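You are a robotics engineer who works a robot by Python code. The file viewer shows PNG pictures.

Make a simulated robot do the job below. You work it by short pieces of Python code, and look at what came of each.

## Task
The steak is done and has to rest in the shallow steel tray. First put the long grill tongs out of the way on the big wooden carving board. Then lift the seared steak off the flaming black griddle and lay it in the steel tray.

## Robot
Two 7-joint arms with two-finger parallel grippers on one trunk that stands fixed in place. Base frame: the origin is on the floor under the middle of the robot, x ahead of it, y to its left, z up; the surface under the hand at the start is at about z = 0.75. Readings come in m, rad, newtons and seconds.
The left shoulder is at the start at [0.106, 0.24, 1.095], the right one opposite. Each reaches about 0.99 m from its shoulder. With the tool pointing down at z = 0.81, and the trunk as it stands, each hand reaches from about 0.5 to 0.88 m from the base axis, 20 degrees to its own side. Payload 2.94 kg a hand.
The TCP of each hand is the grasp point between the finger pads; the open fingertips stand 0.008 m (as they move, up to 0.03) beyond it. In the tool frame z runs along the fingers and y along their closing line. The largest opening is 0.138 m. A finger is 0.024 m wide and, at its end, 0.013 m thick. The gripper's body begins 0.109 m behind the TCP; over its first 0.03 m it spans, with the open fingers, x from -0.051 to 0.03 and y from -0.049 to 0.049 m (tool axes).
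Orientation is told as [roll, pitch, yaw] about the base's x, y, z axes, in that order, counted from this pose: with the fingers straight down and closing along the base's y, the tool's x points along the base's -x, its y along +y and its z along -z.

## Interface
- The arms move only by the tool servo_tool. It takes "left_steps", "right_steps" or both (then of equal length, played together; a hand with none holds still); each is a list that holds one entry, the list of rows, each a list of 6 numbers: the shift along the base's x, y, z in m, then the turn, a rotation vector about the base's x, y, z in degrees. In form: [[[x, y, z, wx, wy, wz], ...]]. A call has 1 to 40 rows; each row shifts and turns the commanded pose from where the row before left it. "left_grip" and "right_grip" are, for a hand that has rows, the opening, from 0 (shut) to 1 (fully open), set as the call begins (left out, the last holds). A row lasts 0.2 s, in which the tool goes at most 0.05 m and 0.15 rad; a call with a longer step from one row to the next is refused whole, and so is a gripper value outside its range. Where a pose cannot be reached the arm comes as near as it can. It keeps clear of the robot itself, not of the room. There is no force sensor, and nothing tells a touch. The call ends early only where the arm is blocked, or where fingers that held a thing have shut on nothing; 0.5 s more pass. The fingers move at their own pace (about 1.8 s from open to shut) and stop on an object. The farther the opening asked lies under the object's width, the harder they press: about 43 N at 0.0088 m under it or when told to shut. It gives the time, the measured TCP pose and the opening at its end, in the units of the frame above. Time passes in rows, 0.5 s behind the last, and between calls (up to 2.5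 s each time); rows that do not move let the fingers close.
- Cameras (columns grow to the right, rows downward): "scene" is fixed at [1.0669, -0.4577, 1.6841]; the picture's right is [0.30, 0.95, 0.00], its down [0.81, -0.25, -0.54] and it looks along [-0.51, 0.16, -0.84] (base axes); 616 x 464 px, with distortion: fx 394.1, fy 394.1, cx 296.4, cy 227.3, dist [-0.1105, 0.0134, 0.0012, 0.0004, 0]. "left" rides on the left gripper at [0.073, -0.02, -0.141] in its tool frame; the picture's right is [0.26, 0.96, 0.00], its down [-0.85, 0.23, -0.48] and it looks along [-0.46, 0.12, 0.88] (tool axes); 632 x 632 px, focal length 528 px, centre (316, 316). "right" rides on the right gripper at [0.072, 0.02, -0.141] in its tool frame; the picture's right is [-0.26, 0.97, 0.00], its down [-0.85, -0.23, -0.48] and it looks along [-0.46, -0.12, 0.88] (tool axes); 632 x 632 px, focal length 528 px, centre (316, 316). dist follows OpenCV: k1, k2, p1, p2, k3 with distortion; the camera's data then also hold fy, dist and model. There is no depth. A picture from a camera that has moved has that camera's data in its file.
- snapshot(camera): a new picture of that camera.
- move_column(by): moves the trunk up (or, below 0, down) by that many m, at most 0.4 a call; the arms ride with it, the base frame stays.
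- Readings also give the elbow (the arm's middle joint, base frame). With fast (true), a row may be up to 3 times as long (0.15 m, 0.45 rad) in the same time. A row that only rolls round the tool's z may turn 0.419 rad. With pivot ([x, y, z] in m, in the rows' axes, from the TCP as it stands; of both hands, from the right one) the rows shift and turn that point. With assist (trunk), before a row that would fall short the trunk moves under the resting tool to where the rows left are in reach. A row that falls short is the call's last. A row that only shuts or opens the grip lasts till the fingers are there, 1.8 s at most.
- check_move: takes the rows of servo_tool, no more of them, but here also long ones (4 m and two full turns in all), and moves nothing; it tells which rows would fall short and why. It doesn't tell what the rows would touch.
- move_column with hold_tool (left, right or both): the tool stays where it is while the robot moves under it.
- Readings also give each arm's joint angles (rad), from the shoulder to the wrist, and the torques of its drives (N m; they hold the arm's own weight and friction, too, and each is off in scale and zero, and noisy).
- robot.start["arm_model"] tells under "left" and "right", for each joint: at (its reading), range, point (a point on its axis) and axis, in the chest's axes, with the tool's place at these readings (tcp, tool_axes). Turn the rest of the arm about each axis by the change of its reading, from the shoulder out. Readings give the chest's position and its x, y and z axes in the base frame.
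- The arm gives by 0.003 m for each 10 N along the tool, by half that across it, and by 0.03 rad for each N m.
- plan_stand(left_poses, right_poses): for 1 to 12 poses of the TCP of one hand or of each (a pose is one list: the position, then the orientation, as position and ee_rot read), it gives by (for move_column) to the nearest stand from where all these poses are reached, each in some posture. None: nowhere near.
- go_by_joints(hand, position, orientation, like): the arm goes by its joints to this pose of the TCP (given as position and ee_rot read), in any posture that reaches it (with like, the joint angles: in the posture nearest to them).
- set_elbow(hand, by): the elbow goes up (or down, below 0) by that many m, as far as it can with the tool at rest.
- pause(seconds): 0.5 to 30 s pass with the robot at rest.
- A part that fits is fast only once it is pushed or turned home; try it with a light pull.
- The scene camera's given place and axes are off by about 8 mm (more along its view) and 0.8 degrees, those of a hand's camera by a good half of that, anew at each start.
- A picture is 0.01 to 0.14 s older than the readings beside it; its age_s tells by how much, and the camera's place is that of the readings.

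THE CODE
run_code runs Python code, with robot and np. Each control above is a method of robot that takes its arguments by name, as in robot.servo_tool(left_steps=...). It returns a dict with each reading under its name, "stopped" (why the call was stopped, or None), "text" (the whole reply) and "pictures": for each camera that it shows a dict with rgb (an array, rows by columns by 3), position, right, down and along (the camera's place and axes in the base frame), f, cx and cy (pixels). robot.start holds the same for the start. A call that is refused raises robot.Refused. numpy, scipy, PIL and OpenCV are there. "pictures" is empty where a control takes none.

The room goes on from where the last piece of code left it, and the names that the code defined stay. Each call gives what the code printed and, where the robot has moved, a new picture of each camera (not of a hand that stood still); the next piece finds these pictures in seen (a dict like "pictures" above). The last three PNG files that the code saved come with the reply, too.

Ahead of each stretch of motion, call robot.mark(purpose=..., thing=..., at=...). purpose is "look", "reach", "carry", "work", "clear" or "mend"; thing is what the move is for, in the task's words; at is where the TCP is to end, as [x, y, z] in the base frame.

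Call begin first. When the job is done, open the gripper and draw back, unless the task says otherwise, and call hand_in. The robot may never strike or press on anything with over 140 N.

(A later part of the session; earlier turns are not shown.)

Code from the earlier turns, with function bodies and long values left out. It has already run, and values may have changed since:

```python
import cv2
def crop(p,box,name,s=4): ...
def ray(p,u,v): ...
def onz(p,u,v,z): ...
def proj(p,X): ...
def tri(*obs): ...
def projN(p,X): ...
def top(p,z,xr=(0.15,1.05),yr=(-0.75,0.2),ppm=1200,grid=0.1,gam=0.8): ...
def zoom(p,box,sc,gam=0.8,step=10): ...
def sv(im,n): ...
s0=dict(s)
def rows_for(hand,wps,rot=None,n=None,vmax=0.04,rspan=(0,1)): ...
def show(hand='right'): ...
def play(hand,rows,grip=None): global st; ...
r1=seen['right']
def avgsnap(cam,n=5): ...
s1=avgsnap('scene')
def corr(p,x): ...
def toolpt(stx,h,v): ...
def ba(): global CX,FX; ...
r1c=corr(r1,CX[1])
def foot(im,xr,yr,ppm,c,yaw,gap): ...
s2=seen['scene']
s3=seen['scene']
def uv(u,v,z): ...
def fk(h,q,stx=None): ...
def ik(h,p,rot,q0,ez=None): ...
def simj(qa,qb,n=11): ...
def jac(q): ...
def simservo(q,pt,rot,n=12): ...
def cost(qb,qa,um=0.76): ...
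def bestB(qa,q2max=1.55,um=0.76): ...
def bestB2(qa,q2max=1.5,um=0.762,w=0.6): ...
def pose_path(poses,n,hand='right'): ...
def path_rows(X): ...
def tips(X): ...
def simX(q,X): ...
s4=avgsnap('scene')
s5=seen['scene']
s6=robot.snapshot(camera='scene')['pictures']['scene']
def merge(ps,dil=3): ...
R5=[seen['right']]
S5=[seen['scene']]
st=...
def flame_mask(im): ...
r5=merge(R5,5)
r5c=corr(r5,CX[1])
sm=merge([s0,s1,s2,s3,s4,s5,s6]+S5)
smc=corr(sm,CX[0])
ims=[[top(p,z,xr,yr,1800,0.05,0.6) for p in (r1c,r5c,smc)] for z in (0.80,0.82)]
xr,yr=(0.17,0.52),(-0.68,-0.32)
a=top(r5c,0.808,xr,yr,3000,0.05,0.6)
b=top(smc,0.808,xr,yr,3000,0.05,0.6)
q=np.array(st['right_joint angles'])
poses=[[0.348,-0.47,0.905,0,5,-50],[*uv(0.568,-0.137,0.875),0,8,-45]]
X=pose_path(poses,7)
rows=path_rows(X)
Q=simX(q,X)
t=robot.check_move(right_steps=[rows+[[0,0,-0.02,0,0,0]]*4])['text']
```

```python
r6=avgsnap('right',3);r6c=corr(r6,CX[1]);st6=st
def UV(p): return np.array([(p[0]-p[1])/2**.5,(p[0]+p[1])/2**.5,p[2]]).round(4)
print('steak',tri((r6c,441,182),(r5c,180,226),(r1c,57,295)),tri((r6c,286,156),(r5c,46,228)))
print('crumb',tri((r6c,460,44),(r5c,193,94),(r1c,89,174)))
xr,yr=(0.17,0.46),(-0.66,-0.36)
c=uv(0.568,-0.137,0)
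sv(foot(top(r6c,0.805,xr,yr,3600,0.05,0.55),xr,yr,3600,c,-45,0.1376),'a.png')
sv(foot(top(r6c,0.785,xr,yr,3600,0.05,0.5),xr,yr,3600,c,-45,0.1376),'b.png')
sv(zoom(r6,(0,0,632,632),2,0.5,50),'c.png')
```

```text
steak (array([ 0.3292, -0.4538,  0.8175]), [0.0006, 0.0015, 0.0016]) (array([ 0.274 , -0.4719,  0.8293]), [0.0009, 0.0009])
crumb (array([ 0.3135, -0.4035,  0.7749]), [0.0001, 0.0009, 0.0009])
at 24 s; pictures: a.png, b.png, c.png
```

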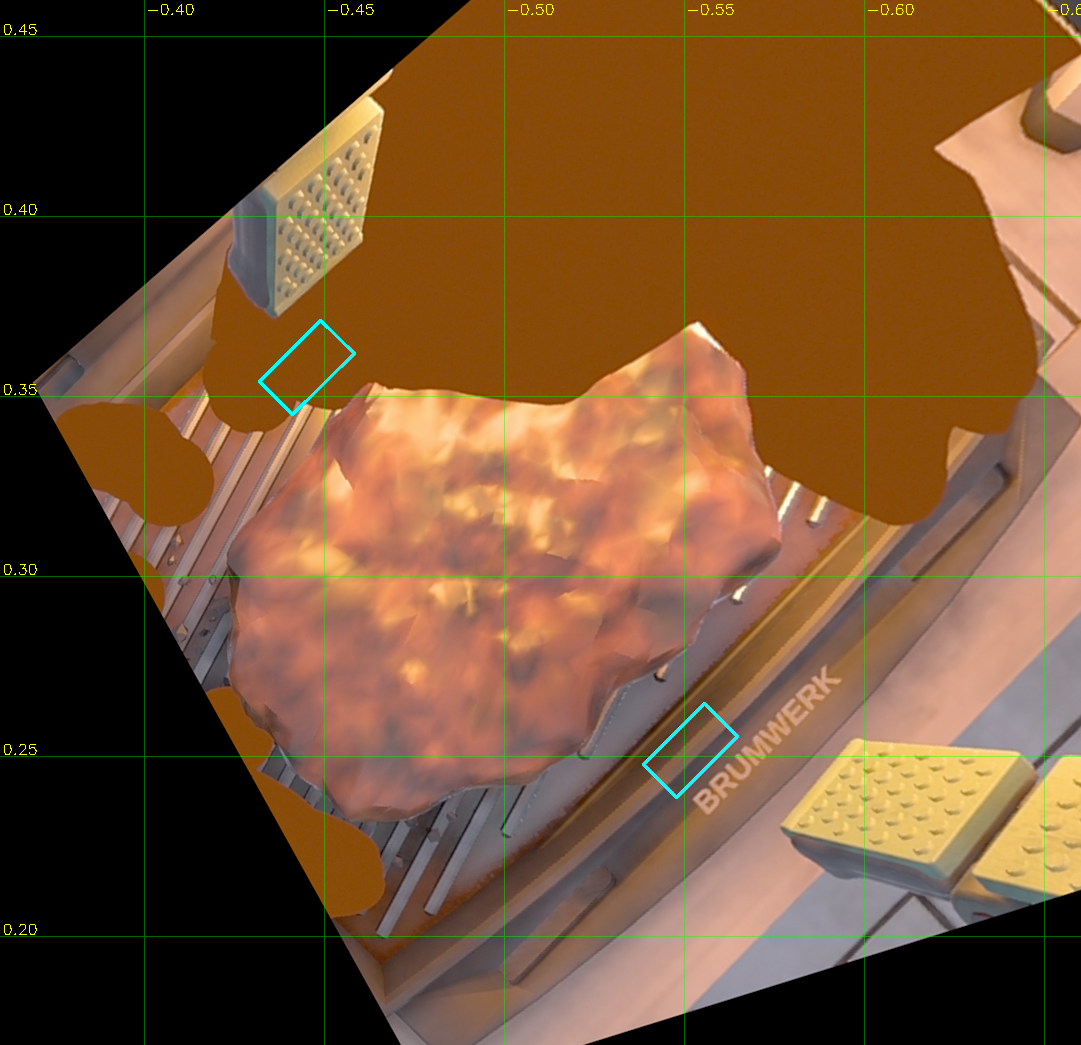

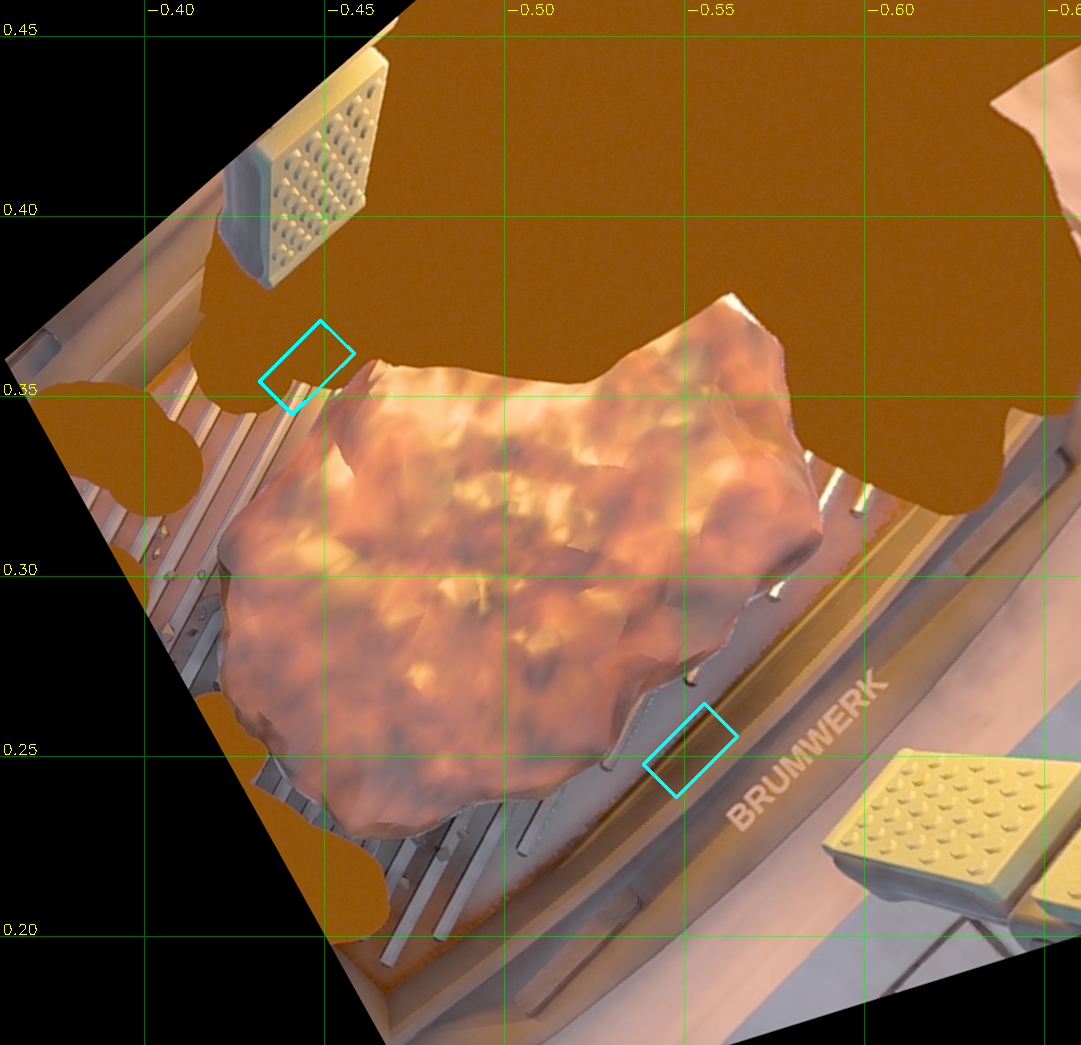

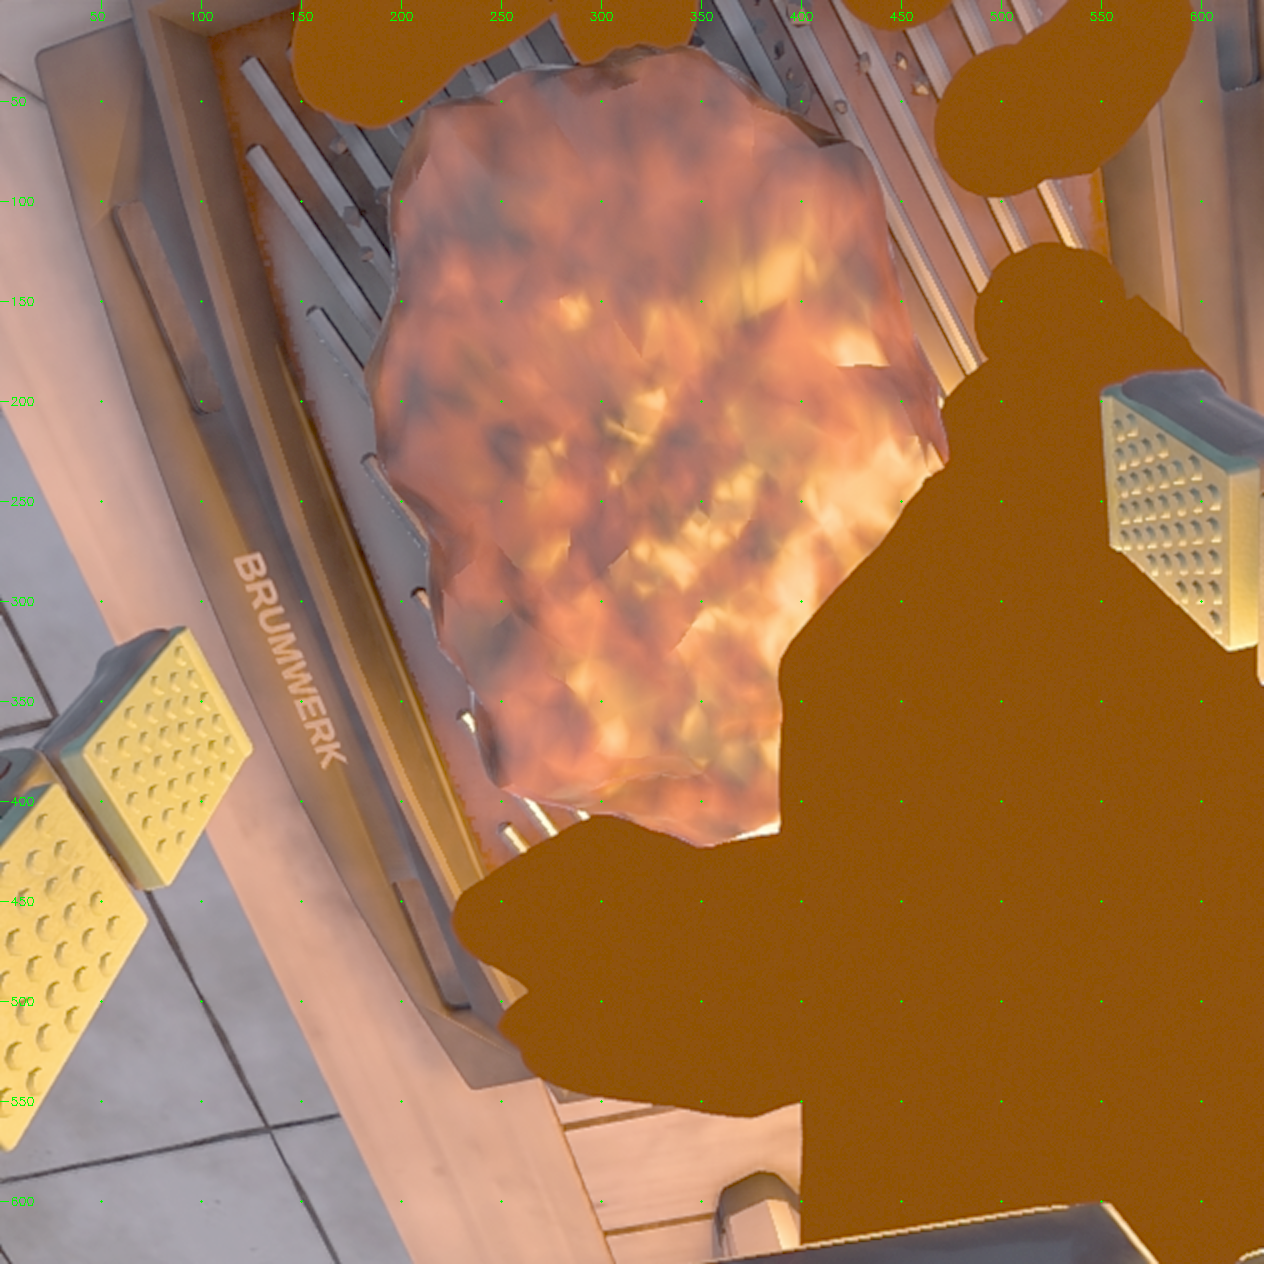

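```python
print('rim',[UV(onz(r6c,*p,0.794)) for p in [(150,245),(200,360),(110,120)]])
print('right edge',[UV(onz(r6c,*p,0.812)) for p in [(187,225),(212,265),(218,322),(235,352)]])
print('left edge',[UV(onz(r6c,*p,0.805)) for p in [(433,80),(456,165),(473,225)]])
G=uv(0.573,-0.131,0.805)
rows=path_rows(pose_path([[*uv(0.572,-0.1315,0.845),0,8,-44.5],[*G,0,8,-44.5]],7))
t=robot.check_move(right_steps=[rows])['text'];print(t)
if 'every row' in t:
    robot.mark(purpose='reach',thing='seared steak',at=G)
    play('right',rows,0.955)
```

```text
rim [array([ 0.55  , -0.2128,  0.794 ]), array([ 0.6087, -0.2104,  0.794 ]), array([ 0.4971, -0.2093,  0.794 ])]
right edge [array([ 0.544 , -0.1878,  0.812 ]), array([ 0.5622, -0.1835,  0.812 ]), array([ 0.5867, -0.1894,  0.812 ]), array([ 0.6019, -0.1868,  0.812 ])]
left edge [array([ 0.5179, -0.0819,  0.805 ]), array([ 0.5502, -0.0792,  0.805 ]), array([ 0.5752, -0.0768,  0.805 ])]
every row is in reach
stopped None t 25.9
position [0.3109, -0.4956, 0.8049]
ee_rot [0.0, 0.143, -0.777]
finger_gap 0.1315
joint angles [0.974, 2.25, -1.248, 2.459, 1.876, -1.011, 1.178]
joint torques [3.82, 15.94, 8.04, -1.7, -0.93, 0.11, 0.15]
elbow [0.0412, -0.5683, 1.2616]
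at 26 s; pictures: scene, right
```

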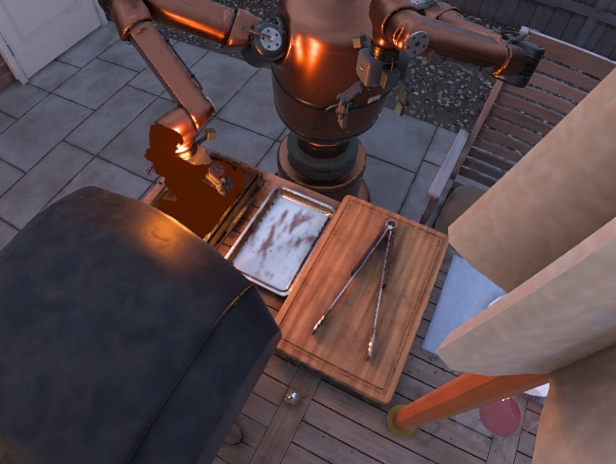

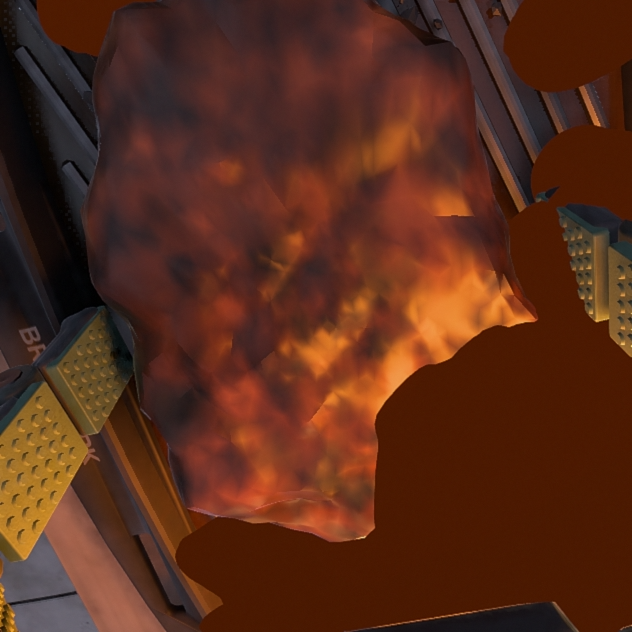

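```python
r7=seen['right'];st7=st
play('right',[[0]*6],0.6)
sc=corr(s6,CX[0])
print('tray',[UV(onz(sc,*p,0.777)) for p in [(278,185),(337,207),(286,297),(221,264)]])
```

```text
stopped None t 28.0
position [0.3115, -0.4956, 0.8093]
ee_rot [-0.001, 0.133, -0.778]
finger_gap 0.0872
joint angles [0.977, 2.258, -1.243, 2.464, 1.874, -1.012, 1.18]
joint torques [2.18, 13.88, 6.22, -1.21, -0.54, 0.33, 0.14]
elbow [0.0418, -0.5674, 1.2658]
tray [array([0.4507, 0.0493, 0.777 ]), array([0.4421, 0.2363, 0.777 ]), array([0.7502, 0.2377, 0.777 ]), array([0.7487, 0.0449, 0.777 ])]
at 28 s; pictures: scene, right
```

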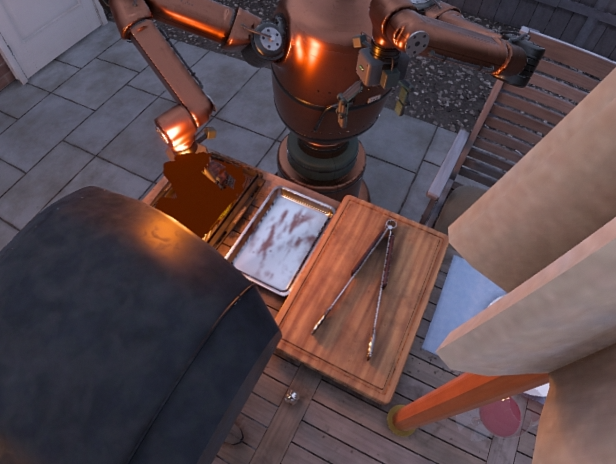

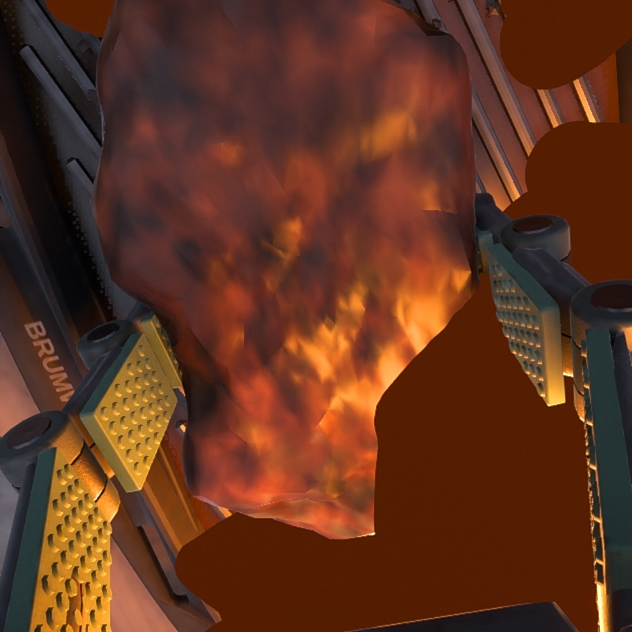

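```python
r8=seen['right'];st8=st
rows=path_rows(pose_path([[*uv(0.571,-0.13,0.84),0,8,-44.5],[*uv(0.575,-0.122,0.872),0,8,-44.5]],6))
t=robot.check_move(right_steps=[rows+[[0.021,0.017,0,0,0,0]]*10+[[0,0,-0.03,0,0,0]]*3])['text'];print(t)
if 'every row' in t:
    robot.mark(purpose='carry',thing='seared steak',at=uv(0.595,0.14,0.79))
    play('right',rows,0.575)
```

```text
every row is in reach
stopped None t 29.9
position [0.321, -0.4956, 0.8676]
ee_rot [0.003, 0.149, -0.777]
finger_gap 0.0827
joint angles [1.052, 2.311, -1.117, 2.421, 2.056, -1.175, 1.126]
joint torques [5.47, 17.36, 10.89, -3.11, -1.14, 0.01, 0.15]
elbow [0.0237, -0.559, 1.275]
at 30 s; pictures: scene, right
```

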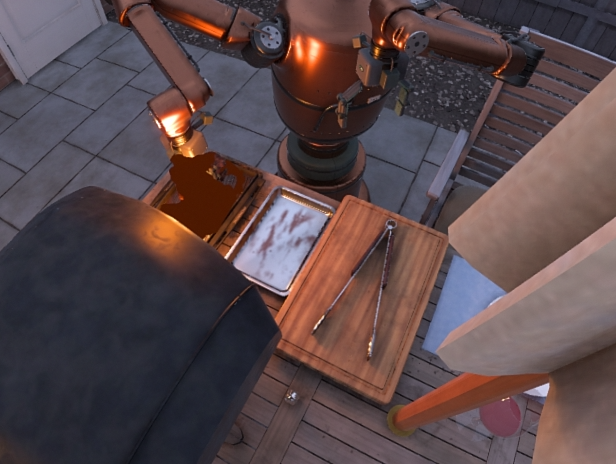

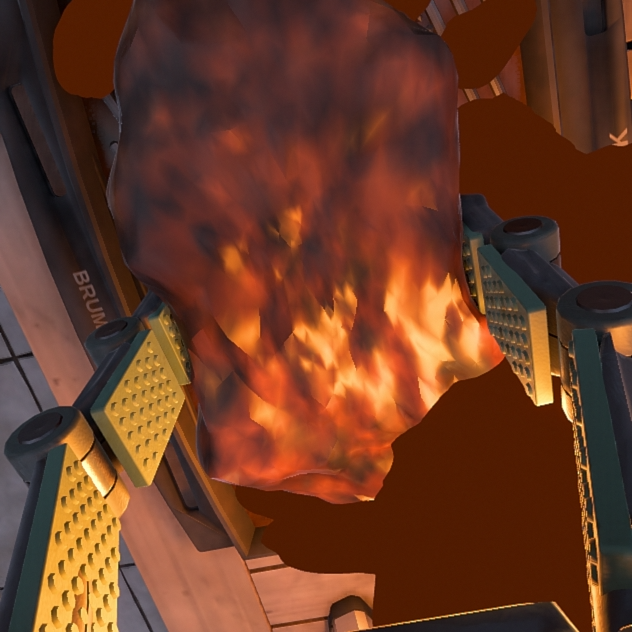

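```python
r9=seen['right'];q=np.array(st['right_joint angles'])
X=pose_path([[*uv(0.588,-0.04,0.885),0,8,-44.5],[*uv(0.596,0.10,0.868),0,8,-45],[*uv(0.597,0.14,0.82),0,8,-45]],14)
rows=path_rows(X)
t=robot.check_move(right_steps=[rows+[[0,0,-0.017,0,0,0]]*2+[[0,0,0.03,0,0,0]]*5])['text'];print(t)
if 'every row' in t:
    robot.mark(purpose='carry',thing='seared steak',at=uv(0.597,0.14,0.787))
    play('right',rows)
```

```text
every row is in reach
stopped None t 33.5
position [0.5206, -0.3215, 0.8202]
ee_rot [-0.001, 0.139, -0.786]
finger_gap 0.0827
joint angles [1.164, 1.464, -0.951, 2.166, 1.74, -1.491, 1.759]
joint torques [17.86, 16.89, 15.07, -0.28, -1.17, 0.15, 0.13]
elbow [0.2736, -0.5793, 1.1016]
at 34 s; pictures: scene, right
```

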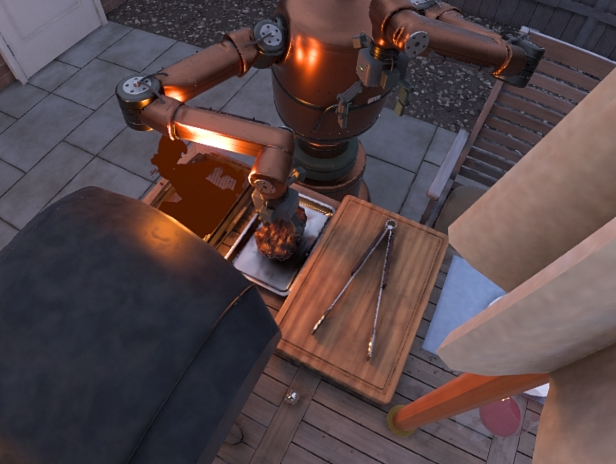

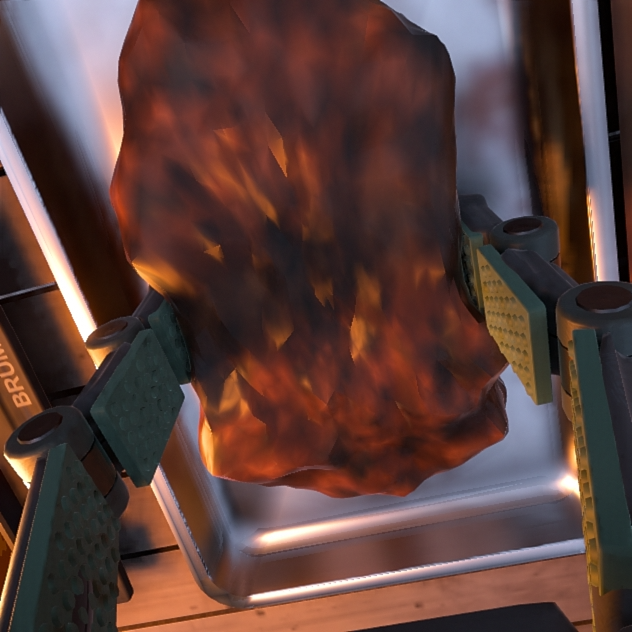

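```python
robot.mark(purpose='carry',thing='seared steak',at=uv(0.596,0.14,0.789))
play('right',rows_for('right',[uv(0.596,0.14,0.788)],n=5))
```

```text
stopped None t 34.9
position [0.5198, -0.3214, 0.7946]
ee_rot [0.001, 0.135, -0.784]
finger_gap 0.0835
joint angles [1.121, 1.445, -0.974, 2.166, 1.681, -1.452, 1.759]
joint torques [13.8, 14.28, 9.96, -0.42, -1.36, 0.27, 0.03]
elbow [0.2758, -0.5765, 1.0884]
at 35 s; pictures: scene, right
```

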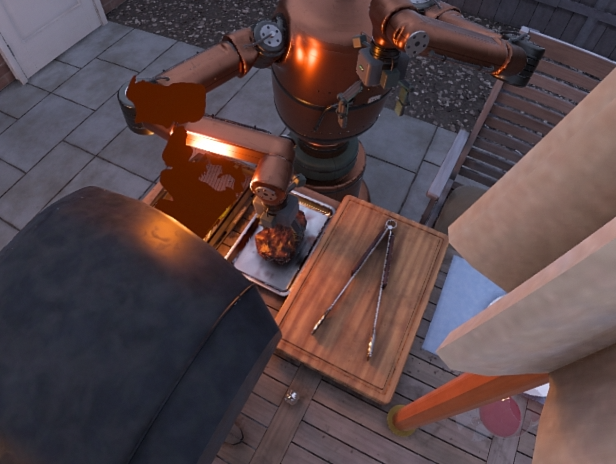

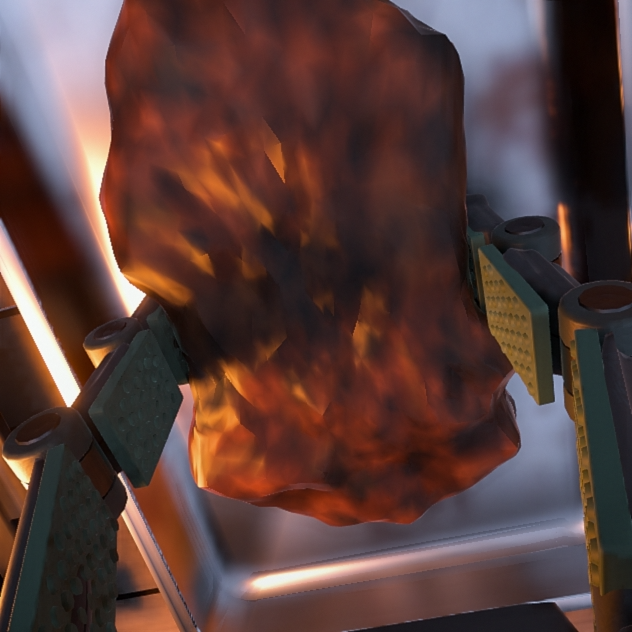

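```python
E=uv(0.575,0.14,0.96)
robot.mark(purpose='clear',thing='seared steak',at=E)
play('right',[[0]*6],0.95)
rows=rows_for('right',[uv(0.595,0.14,0.86),E],n=8)
t=robot.check_move(right_steps=[rows])['text'];print(t)
if 'every row' in t and st['right_finger_gap']>0.125: play('right',rows)
sf=avgsnap('scene')
sv(np.hstack([zoom(s0,(130,130,460,420),2,0.7,50),zoom(sf,(130,130,460,420),2,0.7,50)]),'a.png')
```

```text
stopped None t 35.9
position [0.5199, -0.322, 0.7883]
ee_rot [0.001, 0.137, -0.784]
finger_gap 0.1313
joint angles [1.114, 1.443, -0.977, 2.166, 1.674, -1.447, 1.759]
joint torques [15.4, 16.21, 12.4, -0.19, -1.06, 0.15, 0.11]
elbow [0.2773, -0.5785, 1.0869]
every row is in reach
stopped None t 38.0
position [0.5045, -0.3057, 0.9606]
ee_rot [0.001, 0.135, -0.784]
finger_gap 0.1313
joint angles [1.393, 1.515, -0.819, 2.159, 2.014, -1.709, 1.834]
joint torques [15.76, 12.26, 11.68, -2.03, -1.01, 0.1, 0.14]
elbow [0.2721, -0.5711, 1.1564]
at 38 s; pictures: scene, right, a.png
```

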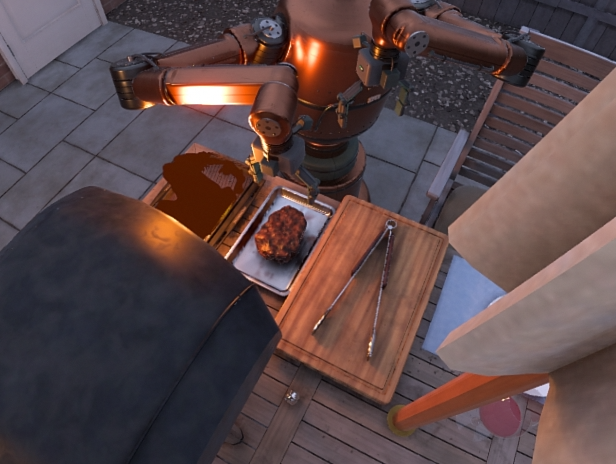

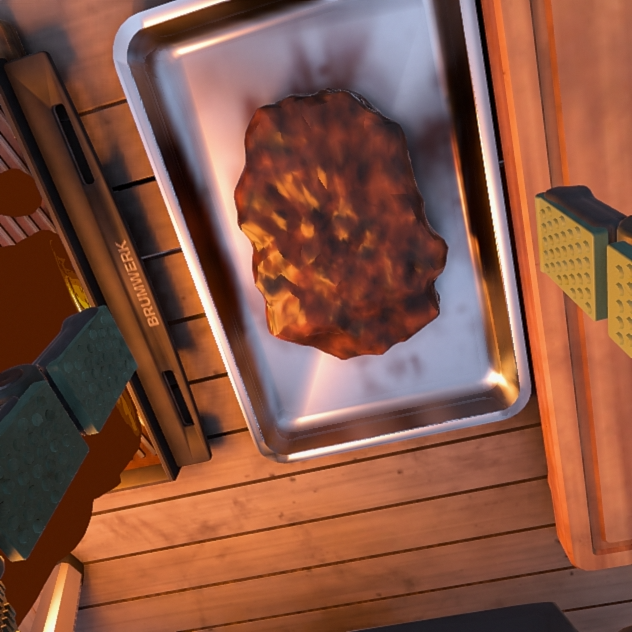

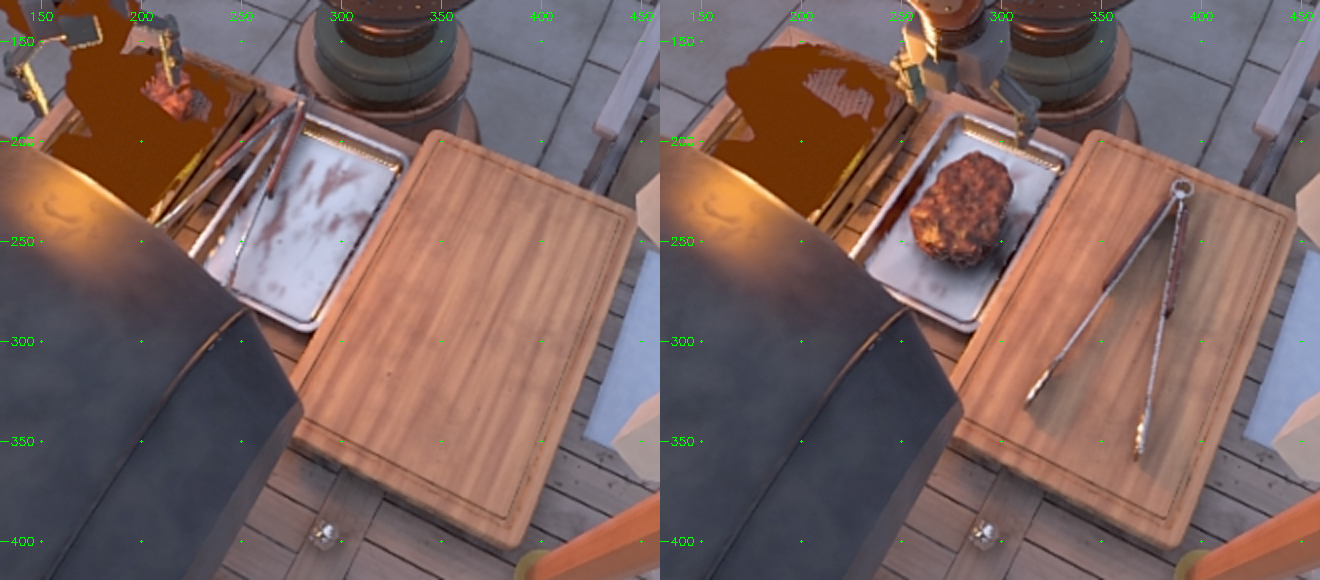

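Request:
hand_in()

```text
Handed in.
```

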